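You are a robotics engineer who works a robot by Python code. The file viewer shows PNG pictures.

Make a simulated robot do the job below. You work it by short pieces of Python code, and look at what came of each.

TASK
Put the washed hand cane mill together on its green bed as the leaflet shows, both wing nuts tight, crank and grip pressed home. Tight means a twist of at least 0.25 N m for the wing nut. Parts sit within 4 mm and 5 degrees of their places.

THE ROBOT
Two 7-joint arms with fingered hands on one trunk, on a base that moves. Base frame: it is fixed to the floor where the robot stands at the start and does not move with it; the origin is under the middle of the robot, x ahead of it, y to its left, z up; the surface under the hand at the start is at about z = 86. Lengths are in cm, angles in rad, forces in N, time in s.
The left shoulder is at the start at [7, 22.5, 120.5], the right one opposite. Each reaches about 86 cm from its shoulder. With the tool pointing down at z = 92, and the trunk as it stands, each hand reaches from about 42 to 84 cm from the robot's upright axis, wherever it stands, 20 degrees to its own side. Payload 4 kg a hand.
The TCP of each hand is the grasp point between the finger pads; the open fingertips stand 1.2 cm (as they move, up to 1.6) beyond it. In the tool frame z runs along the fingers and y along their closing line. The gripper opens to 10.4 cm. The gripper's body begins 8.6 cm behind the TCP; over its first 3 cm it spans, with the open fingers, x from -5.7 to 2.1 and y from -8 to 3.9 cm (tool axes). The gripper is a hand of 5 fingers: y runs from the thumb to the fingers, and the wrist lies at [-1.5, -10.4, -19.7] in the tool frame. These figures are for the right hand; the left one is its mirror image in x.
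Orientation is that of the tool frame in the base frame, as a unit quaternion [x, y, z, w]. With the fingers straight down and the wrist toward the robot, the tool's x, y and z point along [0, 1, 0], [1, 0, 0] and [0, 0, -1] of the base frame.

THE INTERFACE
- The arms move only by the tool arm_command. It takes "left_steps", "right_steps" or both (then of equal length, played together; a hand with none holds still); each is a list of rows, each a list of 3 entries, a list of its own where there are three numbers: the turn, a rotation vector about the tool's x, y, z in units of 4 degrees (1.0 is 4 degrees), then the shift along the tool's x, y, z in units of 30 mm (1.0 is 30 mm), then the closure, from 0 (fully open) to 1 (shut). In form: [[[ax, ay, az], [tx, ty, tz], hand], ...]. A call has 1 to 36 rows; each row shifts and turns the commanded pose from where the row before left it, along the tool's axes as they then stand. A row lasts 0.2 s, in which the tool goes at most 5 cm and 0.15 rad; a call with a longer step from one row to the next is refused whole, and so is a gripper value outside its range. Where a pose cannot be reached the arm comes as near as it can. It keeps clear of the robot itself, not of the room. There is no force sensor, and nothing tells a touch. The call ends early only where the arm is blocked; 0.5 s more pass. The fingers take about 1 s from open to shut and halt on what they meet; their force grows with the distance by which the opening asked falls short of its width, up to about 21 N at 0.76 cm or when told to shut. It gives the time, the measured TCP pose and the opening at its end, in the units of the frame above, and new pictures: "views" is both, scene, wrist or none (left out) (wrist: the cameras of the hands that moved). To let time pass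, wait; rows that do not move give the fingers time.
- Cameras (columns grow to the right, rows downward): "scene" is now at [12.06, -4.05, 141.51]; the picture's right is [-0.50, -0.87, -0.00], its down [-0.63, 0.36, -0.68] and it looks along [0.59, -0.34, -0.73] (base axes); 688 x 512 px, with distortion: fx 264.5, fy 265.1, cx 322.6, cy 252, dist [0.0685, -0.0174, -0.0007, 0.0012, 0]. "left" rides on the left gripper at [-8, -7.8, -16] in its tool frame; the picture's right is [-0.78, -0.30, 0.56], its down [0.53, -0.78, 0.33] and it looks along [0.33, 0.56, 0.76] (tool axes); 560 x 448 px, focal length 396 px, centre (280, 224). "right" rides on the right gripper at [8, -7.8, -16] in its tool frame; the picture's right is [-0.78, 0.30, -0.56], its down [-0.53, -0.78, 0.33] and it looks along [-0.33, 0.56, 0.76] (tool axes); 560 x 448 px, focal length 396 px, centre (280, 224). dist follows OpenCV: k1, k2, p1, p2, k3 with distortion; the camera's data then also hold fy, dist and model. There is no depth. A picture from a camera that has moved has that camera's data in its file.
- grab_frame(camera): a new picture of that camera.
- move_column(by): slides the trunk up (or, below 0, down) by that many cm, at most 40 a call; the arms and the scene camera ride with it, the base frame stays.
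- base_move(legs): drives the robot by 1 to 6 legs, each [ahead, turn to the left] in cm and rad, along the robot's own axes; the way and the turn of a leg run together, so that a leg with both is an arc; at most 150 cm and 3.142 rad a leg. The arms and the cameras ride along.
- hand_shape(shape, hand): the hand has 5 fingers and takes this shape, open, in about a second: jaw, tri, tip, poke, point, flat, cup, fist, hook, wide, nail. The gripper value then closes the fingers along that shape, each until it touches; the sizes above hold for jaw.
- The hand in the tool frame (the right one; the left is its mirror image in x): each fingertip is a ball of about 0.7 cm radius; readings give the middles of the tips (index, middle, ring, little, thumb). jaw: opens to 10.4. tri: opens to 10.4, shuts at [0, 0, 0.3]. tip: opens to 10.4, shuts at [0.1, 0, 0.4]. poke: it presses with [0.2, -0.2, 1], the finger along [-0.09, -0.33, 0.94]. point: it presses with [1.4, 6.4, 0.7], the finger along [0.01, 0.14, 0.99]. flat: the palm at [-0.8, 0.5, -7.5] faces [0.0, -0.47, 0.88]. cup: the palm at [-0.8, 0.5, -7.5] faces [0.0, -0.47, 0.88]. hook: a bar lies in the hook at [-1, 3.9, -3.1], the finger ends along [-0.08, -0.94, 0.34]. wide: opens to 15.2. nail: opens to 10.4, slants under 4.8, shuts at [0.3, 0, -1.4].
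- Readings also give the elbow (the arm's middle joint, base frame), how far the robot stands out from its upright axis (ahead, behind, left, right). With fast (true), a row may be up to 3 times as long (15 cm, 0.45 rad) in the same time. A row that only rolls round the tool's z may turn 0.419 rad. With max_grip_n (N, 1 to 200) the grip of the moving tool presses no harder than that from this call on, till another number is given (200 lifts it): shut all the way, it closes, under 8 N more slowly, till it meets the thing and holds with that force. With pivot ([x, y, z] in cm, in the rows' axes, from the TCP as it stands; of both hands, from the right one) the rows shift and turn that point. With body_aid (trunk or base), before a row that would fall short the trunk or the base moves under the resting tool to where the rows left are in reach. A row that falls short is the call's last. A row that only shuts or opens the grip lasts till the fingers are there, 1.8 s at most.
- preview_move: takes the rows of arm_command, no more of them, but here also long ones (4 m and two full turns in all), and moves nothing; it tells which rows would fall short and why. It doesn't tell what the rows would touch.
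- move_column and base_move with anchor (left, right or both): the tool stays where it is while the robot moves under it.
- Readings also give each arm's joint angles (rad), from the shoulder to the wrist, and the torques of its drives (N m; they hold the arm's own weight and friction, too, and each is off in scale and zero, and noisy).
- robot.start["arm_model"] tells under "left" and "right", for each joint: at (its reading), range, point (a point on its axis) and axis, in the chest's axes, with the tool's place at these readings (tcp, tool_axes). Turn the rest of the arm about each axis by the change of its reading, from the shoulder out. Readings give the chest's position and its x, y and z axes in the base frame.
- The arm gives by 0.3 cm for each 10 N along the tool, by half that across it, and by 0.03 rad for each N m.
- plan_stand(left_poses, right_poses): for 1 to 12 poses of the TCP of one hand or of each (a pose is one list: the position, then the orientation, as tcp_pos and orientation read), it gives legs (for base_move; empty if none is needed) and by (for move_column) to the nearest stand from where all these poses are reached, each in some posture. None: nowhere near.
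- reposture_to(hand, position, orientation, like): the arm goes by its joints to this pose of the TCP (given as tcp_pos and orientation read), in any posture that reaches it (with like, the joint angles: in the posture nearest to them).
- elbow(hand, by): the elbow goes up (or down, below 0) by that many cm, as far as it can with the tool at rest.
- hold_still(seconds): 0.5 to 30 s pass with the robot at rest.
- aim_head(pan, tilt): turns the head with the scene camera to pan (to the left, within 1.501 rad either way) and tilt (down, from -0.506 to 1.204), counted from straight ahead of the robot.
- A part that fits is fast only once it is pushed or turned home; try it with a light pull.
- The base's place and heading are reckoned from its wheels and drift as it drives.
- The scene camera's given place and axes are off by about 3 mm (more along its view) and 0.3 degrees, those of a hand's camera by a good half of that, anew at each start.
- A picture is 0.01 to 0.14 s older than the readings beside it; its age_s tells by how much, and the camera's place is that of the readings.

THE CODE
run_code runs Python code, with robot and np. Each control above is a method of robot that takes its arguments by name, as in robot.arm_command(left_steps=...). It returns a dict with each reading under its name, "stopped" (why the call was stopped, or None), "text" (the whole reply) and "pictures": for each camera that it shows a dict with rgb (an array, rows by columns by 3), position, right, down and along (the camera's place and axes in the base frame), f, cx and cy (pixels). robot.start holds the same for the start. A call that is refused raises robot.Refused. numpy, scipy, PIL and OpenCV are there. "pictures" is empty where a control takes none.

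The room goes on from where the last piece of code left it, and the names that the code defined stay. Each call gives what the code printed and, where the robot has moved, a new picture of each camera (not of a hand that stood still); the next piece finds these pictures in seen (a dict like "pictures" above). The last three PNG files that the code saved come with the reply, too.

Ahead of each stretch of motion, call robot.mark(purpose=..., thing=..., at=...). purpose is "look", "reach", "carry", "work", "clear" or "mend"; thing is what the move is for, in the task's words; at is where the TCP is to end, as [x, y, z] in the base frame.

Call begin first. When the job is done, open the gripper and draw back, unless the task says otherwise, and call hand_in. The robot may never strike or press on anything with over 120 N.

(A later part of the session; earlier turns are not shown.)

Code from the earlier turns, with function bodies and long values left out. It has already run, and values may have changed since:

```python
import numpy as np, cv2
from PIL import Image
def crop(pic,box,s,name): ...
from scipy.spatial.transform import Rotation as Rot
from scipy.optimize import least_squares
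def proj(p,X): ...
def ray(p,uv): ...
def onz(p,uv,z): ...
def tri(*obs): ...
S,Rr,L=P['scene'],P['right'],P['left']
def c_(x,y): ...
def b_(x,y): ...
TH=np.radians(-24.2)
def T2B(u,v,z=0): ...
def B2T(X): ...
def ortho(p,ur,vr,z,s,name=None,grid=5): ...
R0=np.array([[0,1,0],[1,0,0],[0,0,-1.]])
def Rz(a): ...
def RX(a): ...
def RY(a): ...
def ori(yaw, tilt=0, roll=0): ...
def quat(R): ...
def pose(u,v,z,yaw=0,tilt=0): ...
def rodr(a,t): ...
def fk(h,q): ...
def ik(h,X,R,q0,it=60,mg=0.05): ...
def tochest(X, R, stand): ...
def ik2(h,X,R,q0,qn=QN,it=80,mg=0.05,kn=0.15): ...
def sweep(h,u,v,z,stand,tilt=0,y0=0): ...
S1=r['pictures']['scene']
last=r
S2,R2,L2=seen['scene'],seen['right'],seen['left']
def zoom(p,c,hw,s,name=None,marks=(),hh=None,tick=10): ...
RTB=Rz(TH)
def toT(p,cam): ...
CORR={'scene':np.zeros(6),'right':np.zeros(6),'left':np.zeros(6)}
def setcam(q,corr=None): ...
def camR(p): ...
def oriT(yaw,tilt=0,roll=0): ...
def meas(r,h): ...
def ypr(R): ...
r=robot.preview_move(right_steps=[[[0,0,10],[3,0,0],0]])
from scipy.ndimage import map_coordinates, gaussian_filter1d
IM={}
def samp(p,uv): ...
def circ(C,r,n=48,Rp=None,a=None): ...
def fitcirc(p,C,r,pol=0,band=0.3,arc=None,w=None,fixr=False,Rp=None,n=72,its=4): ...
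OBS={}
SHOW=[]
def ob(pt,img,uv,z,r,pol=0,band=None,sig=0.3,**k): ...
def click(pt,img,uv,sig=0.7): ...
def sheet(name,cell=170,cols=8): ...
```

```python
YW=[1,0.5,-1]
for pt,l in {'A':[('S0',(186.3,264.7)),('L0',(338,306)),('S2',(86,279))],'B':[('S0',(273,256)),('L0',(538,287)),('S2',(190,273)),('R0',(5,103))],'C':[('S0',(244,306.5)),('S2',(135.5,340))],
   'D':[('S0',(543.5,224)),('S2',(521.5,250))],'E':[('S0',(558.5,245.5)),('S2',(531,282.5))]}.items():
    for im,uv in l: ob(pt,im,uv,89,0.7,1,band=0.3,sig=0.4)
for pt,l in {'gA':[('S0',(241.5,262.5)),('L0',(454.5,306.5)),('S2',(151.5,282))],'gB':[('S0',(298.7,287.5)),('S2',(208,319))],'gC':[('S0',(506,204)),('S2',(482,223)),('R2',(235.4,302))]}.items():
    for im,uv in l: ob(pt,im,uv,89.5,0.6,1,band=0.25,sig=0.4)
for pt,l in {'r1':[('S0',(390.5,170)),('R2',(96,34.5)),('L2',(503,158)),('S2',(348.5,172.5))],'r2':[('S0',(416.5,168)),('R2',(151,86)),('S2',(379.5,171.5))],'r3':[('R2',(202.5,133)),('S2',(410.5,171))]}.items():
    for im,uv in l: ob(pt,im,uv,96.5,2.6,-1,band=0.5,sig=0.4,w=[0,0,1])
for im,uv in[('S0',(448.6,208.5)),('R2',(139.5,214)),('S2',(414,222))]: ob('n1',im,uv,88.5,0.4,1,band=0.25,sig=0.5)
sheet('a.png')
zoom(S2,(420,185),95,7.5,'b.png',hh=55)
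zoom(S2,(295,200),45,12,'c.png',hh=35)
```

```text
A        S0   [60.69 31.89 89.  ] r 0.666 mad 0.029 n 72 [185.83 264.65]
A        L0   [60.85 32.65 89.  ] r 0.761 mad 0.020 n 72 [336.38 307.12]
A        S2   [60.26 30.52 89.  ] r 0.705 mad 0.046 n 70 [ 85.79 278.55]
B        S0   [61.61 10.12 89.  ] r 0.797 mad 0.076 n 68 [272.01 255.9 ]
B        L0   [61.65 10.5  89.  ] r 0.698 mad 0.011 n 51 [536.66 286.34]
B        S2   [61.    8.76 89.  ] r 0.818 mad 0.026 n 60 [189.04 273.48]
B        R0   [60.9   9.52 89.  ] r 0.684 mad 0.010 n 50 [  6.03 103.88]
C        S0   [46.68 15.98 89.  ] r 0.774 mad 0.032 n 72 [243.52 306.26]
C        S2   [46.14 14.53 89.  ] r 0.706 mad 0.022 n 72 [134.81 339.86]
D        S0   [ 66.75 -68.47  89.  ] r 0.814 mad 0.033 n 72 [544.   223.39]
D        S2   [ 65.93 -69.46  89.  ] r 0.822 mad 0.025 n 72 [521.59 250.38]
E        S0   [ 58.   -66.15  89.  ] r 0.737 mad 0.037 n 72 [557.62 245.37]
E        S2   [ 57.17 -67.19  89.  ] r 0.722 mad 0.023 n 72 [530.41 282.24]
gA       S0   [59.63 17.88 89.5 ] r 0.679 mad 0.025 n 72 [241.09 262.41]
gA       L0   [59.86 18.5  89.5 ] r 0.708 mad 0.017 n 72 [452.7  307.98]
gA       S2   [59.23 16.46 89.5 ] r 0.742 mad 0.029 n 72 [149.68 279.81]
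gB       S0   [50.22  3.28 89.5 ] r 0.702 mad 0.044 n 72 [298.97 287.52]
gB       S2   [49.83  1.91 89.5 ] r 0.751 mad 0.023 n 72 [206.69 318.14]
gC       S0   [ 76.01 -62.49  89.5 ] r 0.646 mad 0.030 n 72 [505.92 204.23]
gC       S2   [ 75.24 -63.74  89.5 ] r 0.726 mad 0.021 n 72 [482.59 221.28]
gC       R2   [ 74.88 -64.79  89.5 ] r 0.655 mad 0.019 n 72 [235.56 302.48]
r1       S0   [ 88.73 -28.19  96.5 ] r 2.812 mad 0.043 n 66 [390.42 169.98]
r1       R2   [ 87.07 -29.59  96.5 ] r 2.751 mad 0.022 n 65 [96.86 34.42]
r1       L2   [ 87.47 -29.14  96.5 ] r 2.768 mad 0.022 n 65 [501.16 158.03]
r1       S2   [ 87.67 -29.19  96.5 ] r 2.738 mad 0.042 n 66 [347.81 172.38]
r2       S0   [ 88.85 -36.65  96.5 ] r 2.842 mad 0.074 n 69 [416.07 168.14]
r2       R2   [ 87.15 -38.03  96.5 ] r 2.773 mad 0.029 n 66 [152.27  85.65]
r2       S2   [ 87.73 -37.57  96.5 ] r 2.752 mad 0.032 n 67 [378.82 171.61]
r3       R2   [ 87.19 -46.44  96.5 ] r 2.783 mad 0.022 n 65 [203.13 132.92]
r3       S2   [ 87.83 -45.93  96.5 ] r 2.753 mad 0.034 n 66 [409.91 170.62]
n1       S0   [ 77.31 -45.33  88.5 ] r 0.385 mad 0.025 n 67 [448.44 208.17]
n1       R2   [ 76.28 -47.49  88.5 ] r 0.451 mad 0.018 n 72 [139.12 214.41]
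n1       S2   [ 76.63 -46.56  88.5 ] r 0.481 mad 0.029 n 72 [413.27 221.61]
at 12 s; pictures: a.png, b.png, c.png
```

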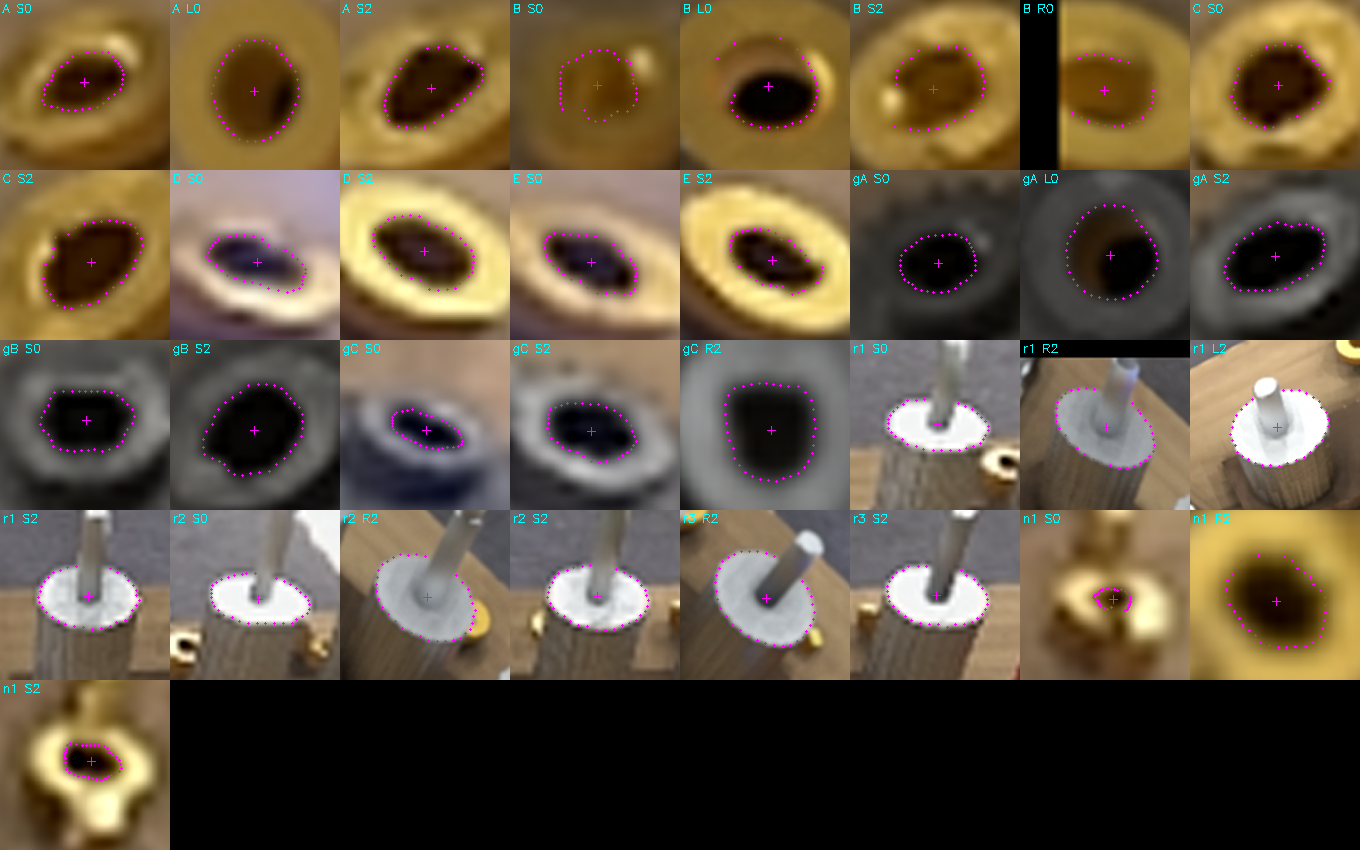

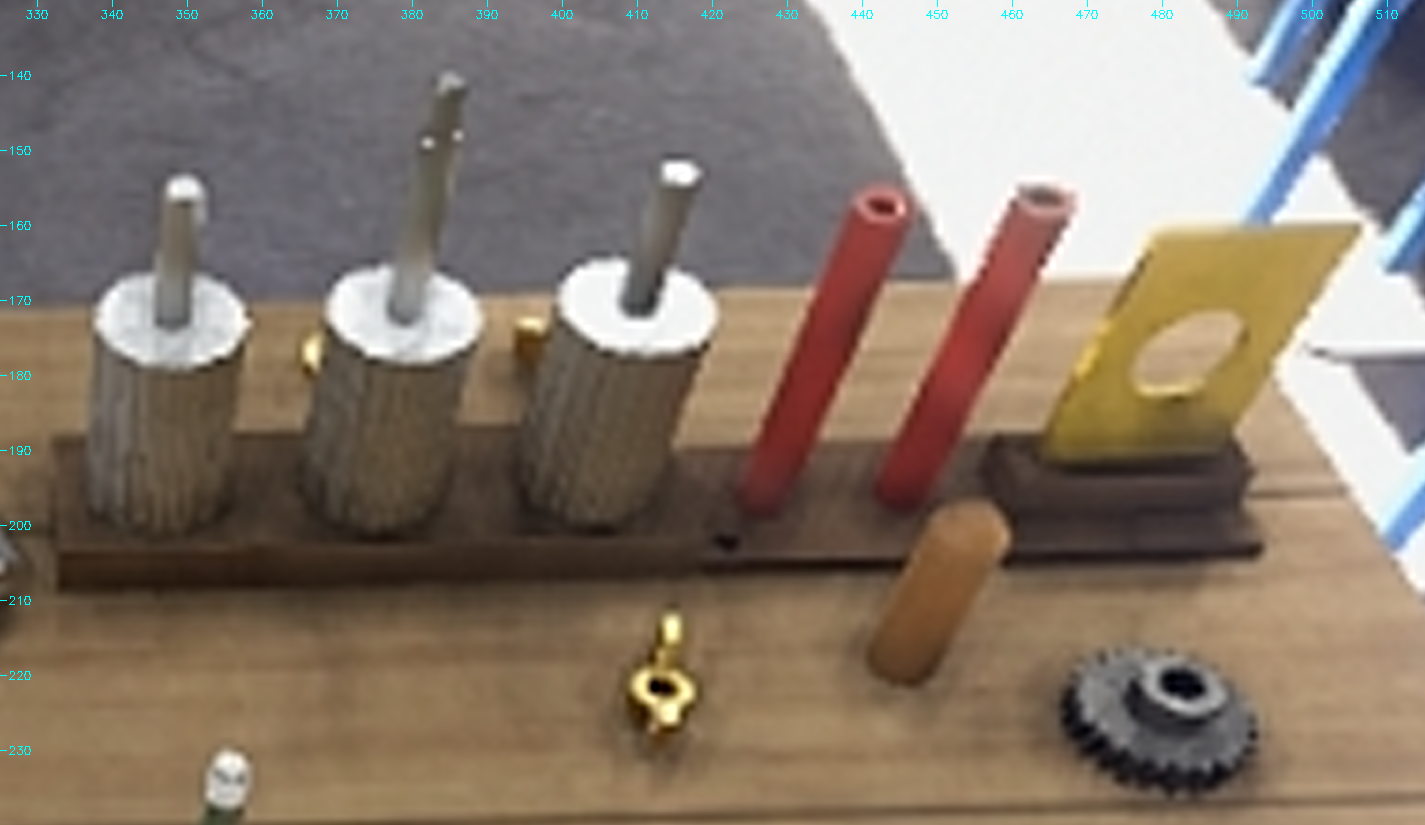

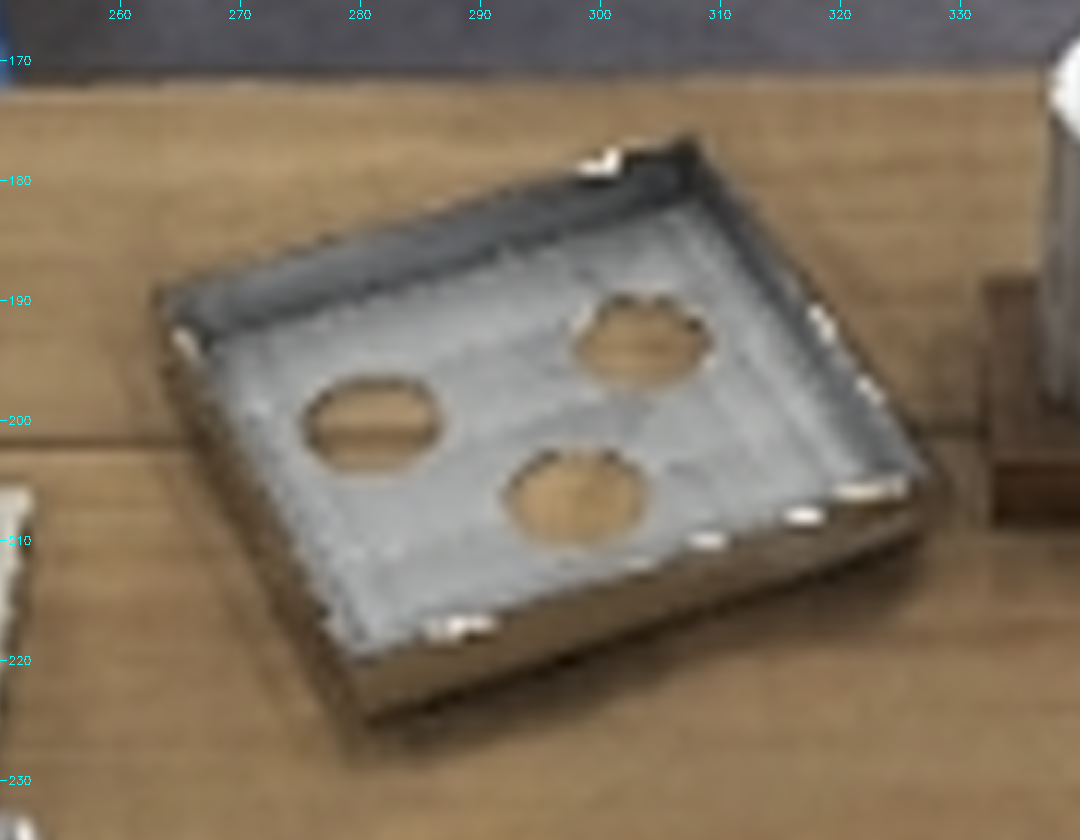

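```python
click('tc1','L2',(317.3,248.3)); click('tc1','S2',(262.8,189.5)); click('tc1','R0',(237.5,119.3))
click('tc2','L2',(391.8,170.8)); click('tc2','S2',(307.7,176.3)); click('tc2','R0',(303.5,168.5))
click('tc3','L2',(473.5,237.8)); click('tc3','S2',(327.7,205)); click('tc3','R0',(280.5,230.5))
click('tc4','L2',(379,323.5)); click('tc4','S2',(279.3,219.8)); click('tc4','R0',(204.3,179.8),1.5)
click('sl1','R2',(258.7,159)); click('sl1','S2',(442.5,157.3))
click('sl2','R2',(288.5,187.5),1); click('sl2','S2',(464.3,156.2)); click('sl2','S0',(485.7,152.8))
click('r1t','L2',(493.3,131)); click('r1t','S2',(349.6,154.7)); click('r1t','S0',(393.7,154.7))
click('r3t','R2',(220.5,111)); click('r3t','S2',(415.8,153))
click('r2t','R2',(176,38.5)); click('r2t','S2',(385.2,140.8))
click('rodL','R0',(114.2,174.3)); click('rodL','S2',(250,234.7)); click('rodL','S0',(339.2,212.5),1)
click('rodR','R0',(245,341.5)); click('rodR','S2',(355.4,232.3)); click('rodR','S0',(423,205.3))
click('grip','R2',(220.5,236.5)); click('grip','S2',(454.7,200))
ZG=[['sBL','sBR','sFR','sFL'],['bB','bR','bF'],['t1','t2','t3'],['p1','p2','p3','pl','pr'],['r1','r2','r3'],['gA','gB','gC'],['tc1','tc2','tc3','tc4'],['rodL','rodR'],['sl1','sl2'],['r1t','r3t']]
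PT={}; ST0=np.zeros(6); DIM={}
from scipy.sparse import lil_matrix
def campose(q,corr,d,st):
    c=corr+d; R=cv2.Rodrigues(c[3:6].copy())[0]@q['R0']; pos=q['pos0']+q['R0'].T@c[:3]
    if q.get('stand',1)==0:
        Rs=cv2.Rodrigues(st[3:6].copy())[0]; pos=Rs@pos+st[:3]; R=R@Rs.T
    return pos,R
def refresh(n):
    q=IM[n]; q['position'],R=campose(q,CORR[q['cam']],DIM.get(n,np.zeros(6)),ST0); q['right'],q['down'],q['along']=R
SIGD=np.array([.04]*3+[.001]*3)
def BA(verbose=True,thr=1.0):
    global ST0
    cnt={}
    for (pt,im) in OBS: cnt.setdefault(pt,[]).append(im)
    pts=[p for p in cnt if len(cnt[p])>1]; ims=sorted({im for p in pts for im in cnt[p]}); cams=['scene','right','left']
    for p in pts:
        if p not in PT: PT[p]=tri(*[(IM[im],OBS[(p,im)][0]) for im in cnt[p]])[0]
    x0=np.r_[np.concatenate([CORR[c] for c in cams]),ST0,np.concatenate([DIM.get(i,np.zeros(6)) for i in ims]),np.concatenate([PT[p] for p in pts])]
    o=24+6*len(ims); pi={p:k for k,p in enumerate(pts)}
    L_=[(i,[pi[p] for p in pts if (p,i) in OBS],np.array([OBS[(p,i)][0] for p in pts if (p,i) in OBS]),np.array([OBS[(p,i)][1] for p in pts if (p,i) in OBS])) for i in ims]
    sc=np.r_[[.25,.25,.4,.005,.005,.005],[.15,.15,.2,.003,.003,.003]*2,[2,2,.05,.0005,.0005,.03],np.tile(SIGD,len(ims))]
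    zp=[(pi[g[0]],pi[b]) for g in [[a for a in g if a in pi] for g in ZG] if g for b in g[1:]]
    def f(x):
        X=x[o:].reshape(-1,3); res=[]
        for k,(i,idx,uv,sg) in enumerate(L_):
            q=dict(IM[i]); ci=cams.index(q['cam']); q['position'],R=campose(q,x[6*ci:6*ci+6],x[24+6*k:30+6*k],x[18:24]); q['right'],q['down'],q['along']=R
            res.append(((proj(q,X[idx])-uv)/sg[:,None]).ravel())
        res.append(x[:o]/sc); res.append(np.array([(X[a,2]-X[b,2])/0.02 for a,b in zp]))
        return np.concatenate(res)
    m=len(f(x0)); sp=lil_matrix((m,len(x0)),dtype=int); row=0
    for k,(i,idx,uv,sg) in enumerate(L_):
        ci=cams.index(IM[i]['cam'])
        for j in idx:
            sp[row:row+2,6*ci:6*ci+6]=1; sp[row:row+2,18:24]=1; sp[row:row+2,24+6*k:30+6*k]=1; sp[row:row+2,o+3*j:o+3*j+3]=1; row+=2
    nobs=row
    for j in range(o): sp[row,j]=1; row+=1
    for a,b in zp: sp[row,o+3*a+2]=1; sp[row,o+3*b+2]=1; row+=1
    from scipy.optimize._numdiff import approx_derivative, group_columns
    sp=sp.tocsr(); grp=group_columns(sp); x=x0.copy()
    for it in range(12):
        r_=f(x); J=approx_derivative(f,x,method='2-point',abs_step=1e-6,sparsity=(sp,grp)).toarray()
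        w=np.ones(m); 
        if it>1: w[:nobs]=1/np.sqrt(1+(r_[:nobs]/2)**2)
        Jw=J*w[:,None]; H=Jw.T@Jw; dx=-np.linalg.solve(H+1e-6*np.eye(len(x)),Jw.T@(r_*w)); x+=dx
        if it>3 and np.abs(dx).max()<1e-3: break
    cov=np.sqrt(np.diag(np.linalg.inv(H)))
    for k,c in enumerate(cams): CORR[c]=x[6*k:6*k+6].copy()
    ST0=x[18:24].copy()
    for k,i in enumerate(ims): DIM[i]=x[24+6*k:30+6*k].copy()
    for p in pts: PT[p]=x[o+3*pi[p]:o+3*pi[p]+3].copy()
    for n in IM: refresh(n)
    print('rms',np.sqrt(np.mean(f(x)[:nobs]**2)).round(2))
    for k,c in enumerate(cams): print(c,CORR[c][:3],np.degrees(CORR[c][3:]),'+-',cov[6*k:6*k+3],np.degrees(cov[6*k+3:6*k+6]))
    for p in pts:
        if verbose is True or (verbose and p in verbose):
            bad=[(im,np.round(proj(IM[im],PT[p])-OBS[(p,im)][0],1).tolist()) for im in cnt[p] if np.linalg.norm(proj(IM[im],PT[p])-OBS[(p,im)][0])>thr]
            print('%-6s'%p,PT[p],cov[o+3*pi[p]:o+3*pi[p]+3],len(cnt[p]),bad)
BA(); print(ST0[:3],np.degrees(ST0[3:]))
```

```text
rms 0.37
scene [ 0.02  0.27 -0.78] [ 0.24 -0.02  0.01] +- [0.16 0.18 0.19] [0.14 0.11 0.11]
right [ 0.05 -0.16  0.1 ] [-0.07 -0.04 -0.03] +- [0.13 0.12 0.15] [0.13 0.12 0.12]
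left [ 0.11  0.04 -0.05] [ 0.02 -0.14 -0.03] +- [0.13 0.13 0.15] [0.15 0.14 0.13]
sBL    [67.31 -6.1  88.17] [0.18 0.21 0.34] 4 []
sBR    [ 67.51 -30.    88.17] [0.19 0.14 0.34] 2 []
sFR    [ 49.85 -30.17  88.17] [0.14 0.14 0.34] 3 []
sFL    [49.65 -6.28 88.17] [0.16 0.21 0.34] 2 []
bB     [ 63.09 -15.91  89.48] [0.17 0.17 0.34] 3 []
bR     [ 59.43 -20.64  89.48] [0.16 0.15 0.34] 3 []
bF     [ 55.69 -15.93  89.48] [0.15 0.17 0.34] 3 []
t1     [87.86 -9.84 86.28] [0.29 0.21 0.38] 4 []
t2     [ 90.85 -16.57  86.28] [0.31 0.19 0.38] 4 []
t3     [ 85.07 -15.1   86.28] [0.27 0.19 0.38] 4 []
p1     [ 60.78 -48.38  87.16] [0.17 0.17 0.34] 3 []
p2     [ 64.77 -52.84  87.16] [0.18 0.19 0.34] 3 []
p3     [ 57.37 -53.3   87.16] [0.16 0.19 0.34] 3 []
pr     [ 61.57 -60.84  87.15] [0.18 0.22 0.34] 3 []
pl     [ 60.34 -40.94  87.16] [0.18 0.15 0.34] 2 []
A      [60.33 31.94 87.81] [0.22 0.43 0.38] 3 []
B      [60.99  9.34 87.97] [0.18 0.29 0.35] 4 []
C      [45.83 15.5  87.91] [0.21 0.35 0.41] 2 []
D      [ 65.86 -70.61  88.17] [0.48 0.62 0.62] 2 []
E      [ 57.01 -68.38  88.09] [0.36 0.55 0.58] 2 []
gA     [59.29 17.52 88.24] [0.19 0.33 0.35] 3 []
gB     [49.63  2.54 88.24] [0.18 0.26 0.35] 2 []
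gC     [ 75.72 -65.09  88.24] [0.25 0.26 0.35] 3 []
r1     [ 87.52 -29.35  96.2 ] [0.27 0.15 0.31] 4 []
r2     [ 87.63 -37.85  96.2 ] [0.29 0.15 0.31] 3 []
r3     [ 87.67 -46.33  96.2 ] [0.29 0.17 0.31] 2 []
n1     [ 77.09 -47.36  87.3 ] [0.26 0.18 0.39] 3 []
tc1    [90.5  -4.59 88.22] [0.33 0.26 0.39] 3 []
tc2    [ 96.8  -18.    88.22] [0.38 0.2  0.39] 3 []
tc3    [ 83.77 -23.87  88.22] [0.28 0.17 0.39] 3 []
tc4    [ 77.8  -10.32  88.22] [0.24 0.22 0.39] 3 [('R0', [0.2, -2.3])]
sl1    [ 87.78 -53.77  99.88] [0.37 0.21 0.35] 2 []
sl2    [ 87.8  -59.25  99.88] [0.39 0.26 0.35] 3 []
r1t    [ 87.43 -29.33 101.5 ] [0.3  0.15 0.33] 3 []
r3t    [ 87.61 -46.32 101.5 ] [0.35 0.17 0.33] 2 []
r2t    [ 87.42 -37.85 105.04] [0.38 0.16 0.34] 2 []
rodL   [ 59.1   -8.28 103.37] [0.2  0.21 0.33] 3 []
rodR   [ 59.36 -28.04 103.37] [0.2  0.16 0.33] 3 []
grip   [ 79.4  -57.04  92.86] [0.36 0.24 0.49] 2 []
[-0.72 -0.77  0.  ] [-0.    0.   -0.17]
at 12 s; pictures: none, as the robot has not moved
```

```python
T=[]
for n,ims in [('A',['L0','S0','S2']),('B',['L0','S0','S2']),('C',['L0','S0','S2']),('D',['R2','S0','S2']),('E',['R2','S0','S2'])]:
    row=[]
    for im in ims:
        p=IM[im]; uv=proj(p,PT[n]); d=np.linalg.norm(p['position']-PT[n]); hw=np.abs(proj(p,circ(PT[n],3))-uv).max()
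        f=fitcirc(p,PT[n],1.7,-1,0.4,w=[.5,.5,-1],arc=[(-100,100)] if im[0]=='S' else None)
        print(n,im,None if f is None else (f['C'],round(f['r'],2),f['n']))
        row.append(zoom(p,uv,hw,130/hw*1.02,tick=0)[:260,:260])
    T.append(np.vstack(row))
Image.fromarray(np.hstack(T)).save('a.png')
a=zoom(IM['L0'],(384,42),24,14,tick=0); b=zoom(IM['L0'],(507,99),24,14,tick=0); Image.fromarray(np.hstack([a,b])).save('b.png')
zoom(IM['S2'],(125,192),120,6,'c.png',hh=75,tick=0)
```

```text
A L0 (array([60.31, 31.87, 87.81]), np.float64(1.68), 72)
A S0 (array([60.56, 31.86, 87.81]), np.float64(1.49), 40)
A S2 (array([60.29, 31.97, 87.81]), np.float64(1.71), 38)
B L0 (array([60.98,  9.3 , 87.97]), np.float64(1.69), 72)
B S0 (array([61.11,  9.31, 87.97]), np.float64(1.54), 40)
B S2 (array([61.06,  9.34, 87.97]), np.float64(1.65), 40)
C L0 (array([45.81, 15.52, 87.91]), np.float64(1.67), 34)
C S0 (array([45.99, 15.53, 87.91]), np.float64(1.62), 40)
C S2 (array([45.83, 15.54, 87.91]), np.float64(1.66), 35)
D R2 (array([ 65.92, -70.66,  88.17]), np.float64(1.72), 48)
D S0 (array([ 65.98, -70.9 ,  88.17]), np.float64(1.72), 40)
D S2 (array([ 66.  , -70.68,  88.17]), np.float64(1.63), 40)
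E R2 (array([ 57.02, -68.5 ,  88.09]), np.float64(1.73), 30)
E S0 (array([ 57.17, -68.58,  88.09]), np.float64(1.68), 40)
E S2 (array([ 57.01, -68.45,  88.09]), np.float64(1.69), 40)
at 12 s; pictures: a.png, b.png, c.png
```

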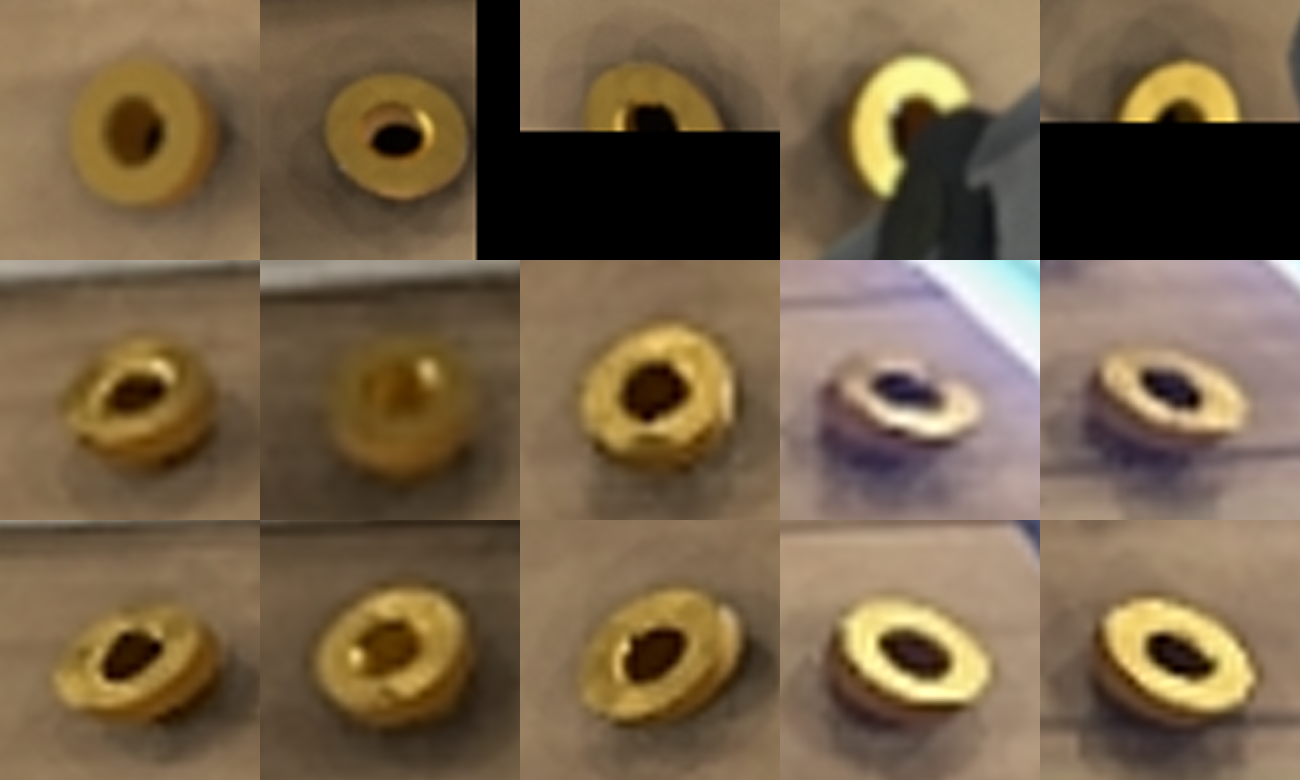

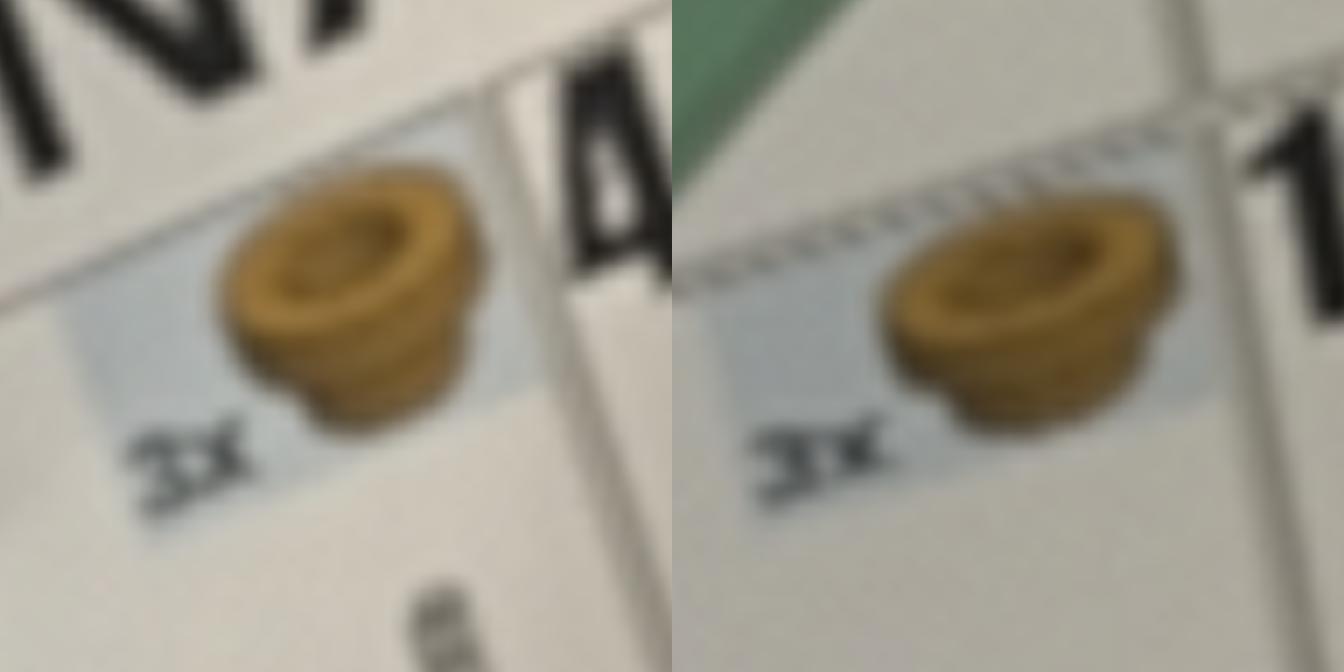

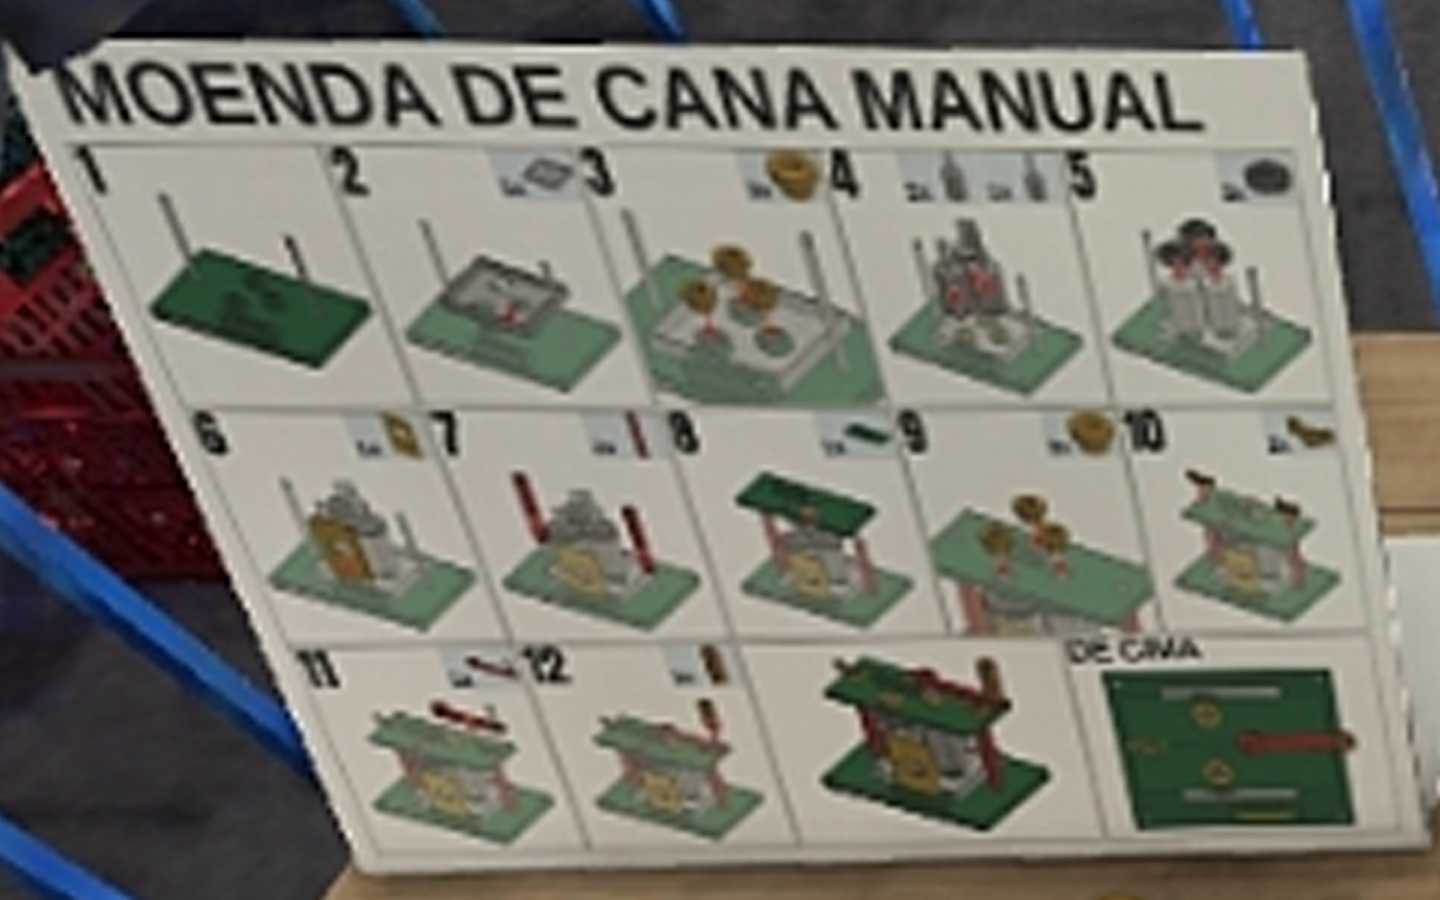

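```python
cTL=tri((IM['S0'],(130.5,136.8)),(IM['L0'],(172.5,93.5)))[0]; cTR=tri((IM['S0'],(304,131.5)),(IM['R0'],(271,4)),(IM['S2'],(222.3,125.5)))[0]
cBR=tri((IM['S0'],(311.5,243.5)),(IM['R0'],(99.5,166)),(IM['S2'],(243.3,258)))[0]; cBL=tri((IM['S0'],(161,254.5)),(IM['L0'],(290,274.5)),(IM['S2'],(65.5,262.5)))[0]
print(cTL,cTR,cBR,cBL)
def leaf(p,s=34,box=(0,42,0,30)):
    ex=(cTR+cBR-cTL-cBL); ex/=np.linalg.norm(ex); ey=(cBL+cBR-cTL-cTR); ey-=ex*(ex@ey); ey/=np.linalg.norm(ey)
    a,b=np.meshgrid(np.arange(box[0],box[1],1/s),np.arange(box[2],box[3],1/s))
    uv=proj(p,cTL+a[...,None]*ex+b[...,None]*ey).astype(np.float32)
    return cv2.remap(p['rgb'],uv[...,0],uv[...,1],cv2.INTER_CUBIC)
Image.fromarray(leaf(IM['L0'])).save('a.png')
Image.fromarray(leaf(IM['R0'],45,(16,42,2,30))).save('b.png')
Image.fromarray(np.hstack([leaf(IM['L0'],110,(20,25.5,3,7.5)),leaf(IM['L0'],110,(28,33.5,11.5,16))])).save('c.png')
```

```text
[ 81.22  40.46 112.3 ] [ 81.24  -1.61 112.43] [66.38 -1.72 86.33] [65.94 40.2  86.51]
at 12 s; pictures: a.png, b.png, c.png
```

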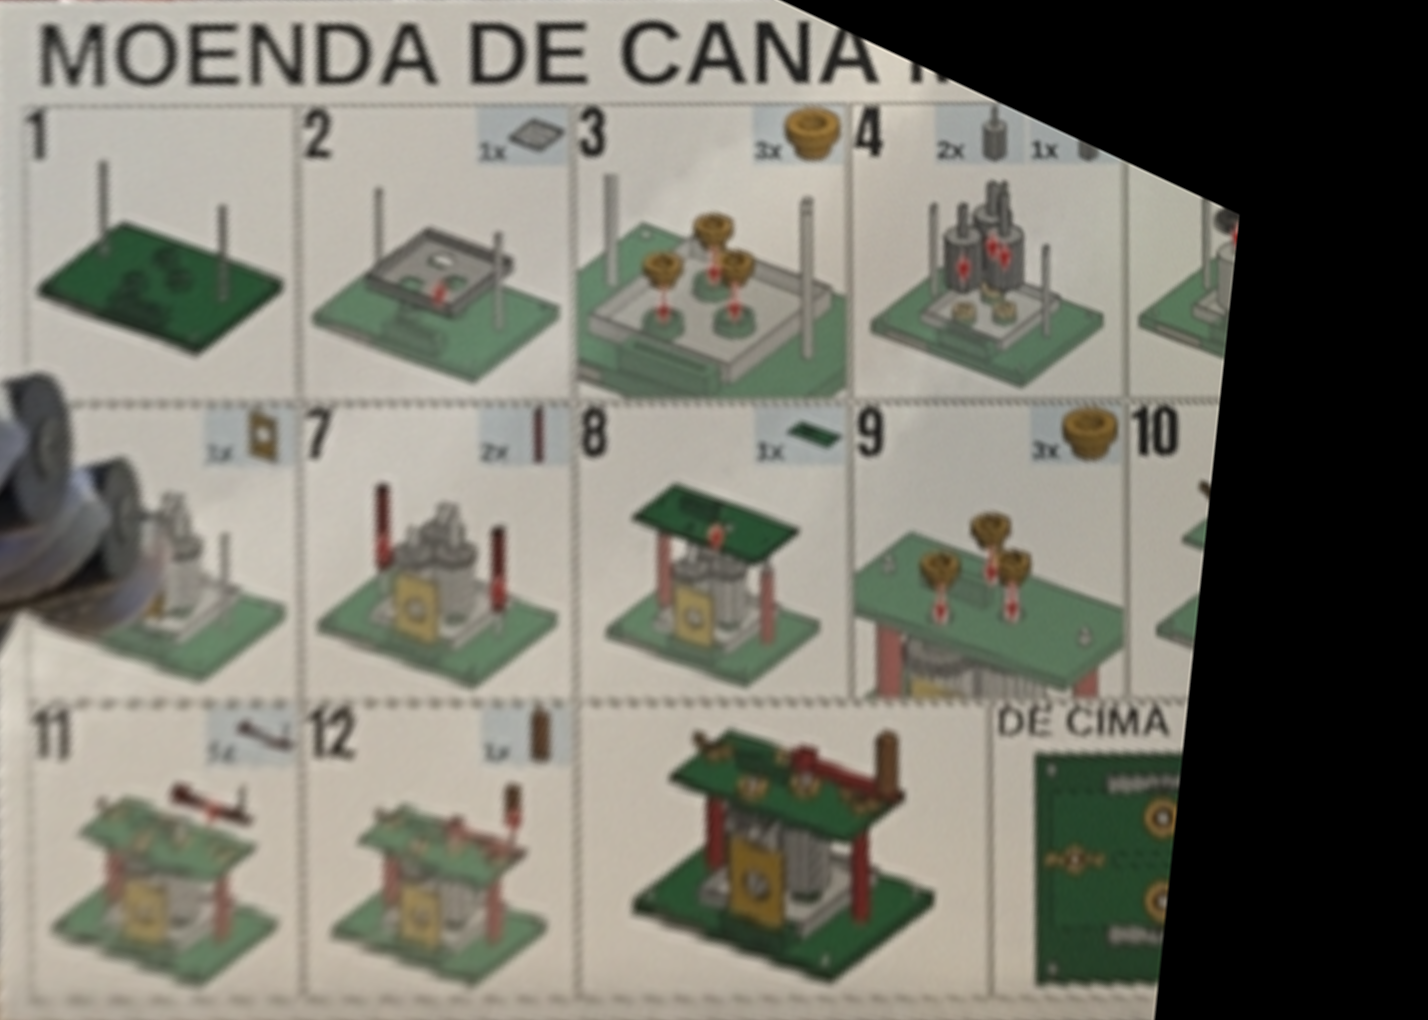

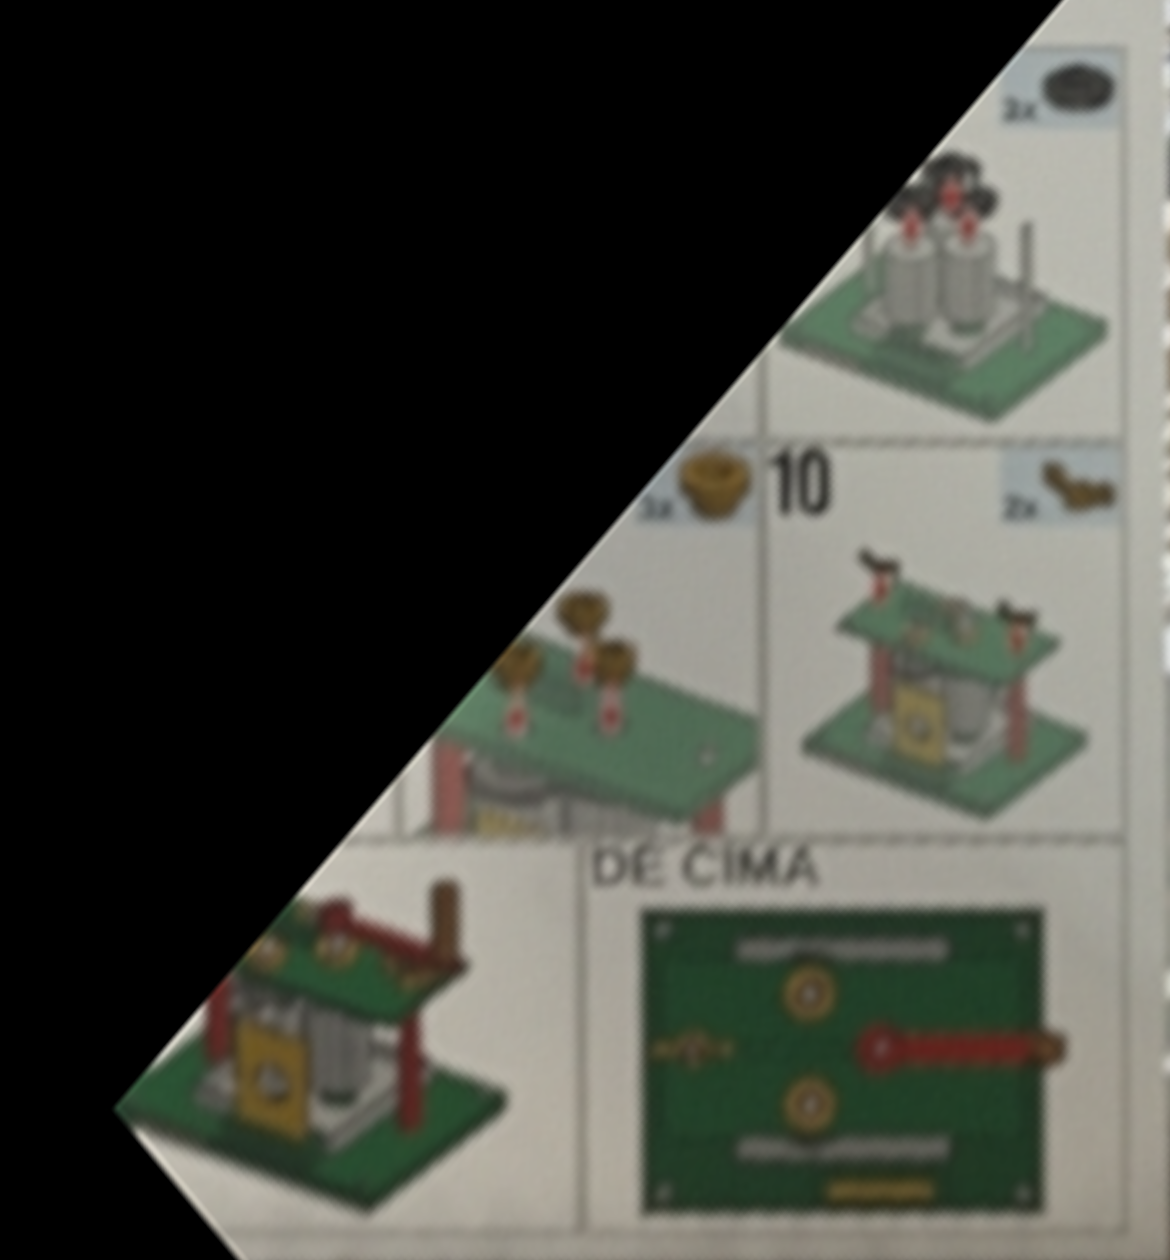

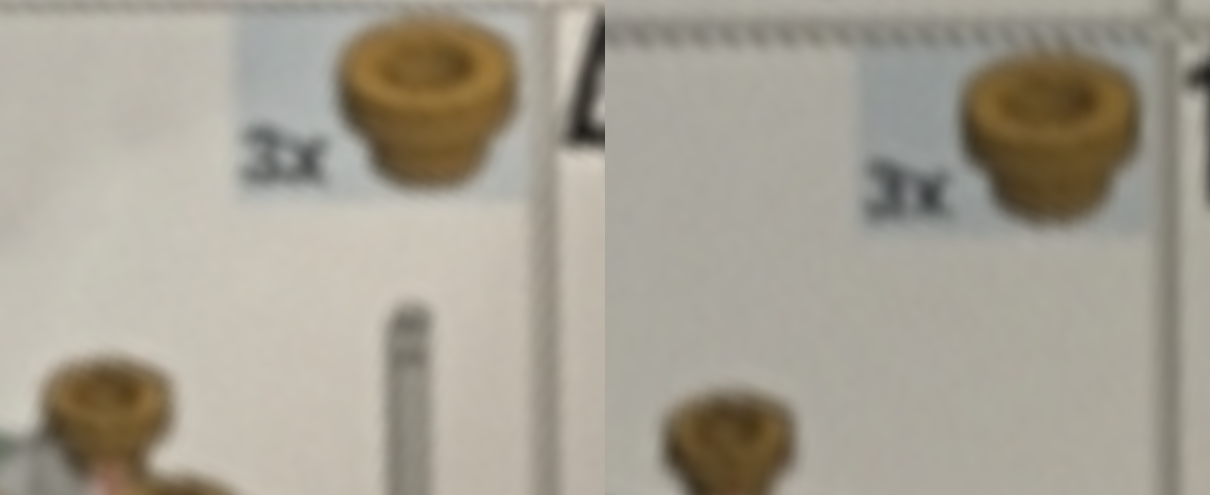

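```python
HP0={h:meas(robot.start,h) for h in('left','right')}; HP2={h:meas(last,h) for h in('left','right')}
def rawT(n):  # camera in own stand's odometry frame
    q=dict(IM[n]); q['stand']=1; q['position'],R=campose(q,CORR[q['cam']],np.zeros(6),ST0); q['right'],q['down'],q['along']=R; return q
X,R=HP0['right']
pts=np.array([[0,0,0],[8,-7.8,-16],[-1.5,-10.4,-19.7],[.65,5.78,.28],[0,-5.96,.23],[-1.5,-10.4+.6*8,-19.7+.8*8]])
q=rawT('S1'); a=zoom(q,(175,140),75,5,marks=list(proj(q,X+pts@R.T)),hh=100)
q=rawT('S0'); b=zoom(q,(490,80),100,5,marks=list(proj(q,X+pts@R.T)),hh=100)[:, :700]
Image.fromarray(np.hstack([a,b])).save('a.png')
X,R=HP0['left']; M=np.array([-1,1,1])
q=rawT('S0'); zoom(q,(165,95),90,5,'b.png',marks=list(proj(q,X+(pts*M)@R.T)),hh=100)
```

```text
at 12 s; pictures: a.png, b.png
```

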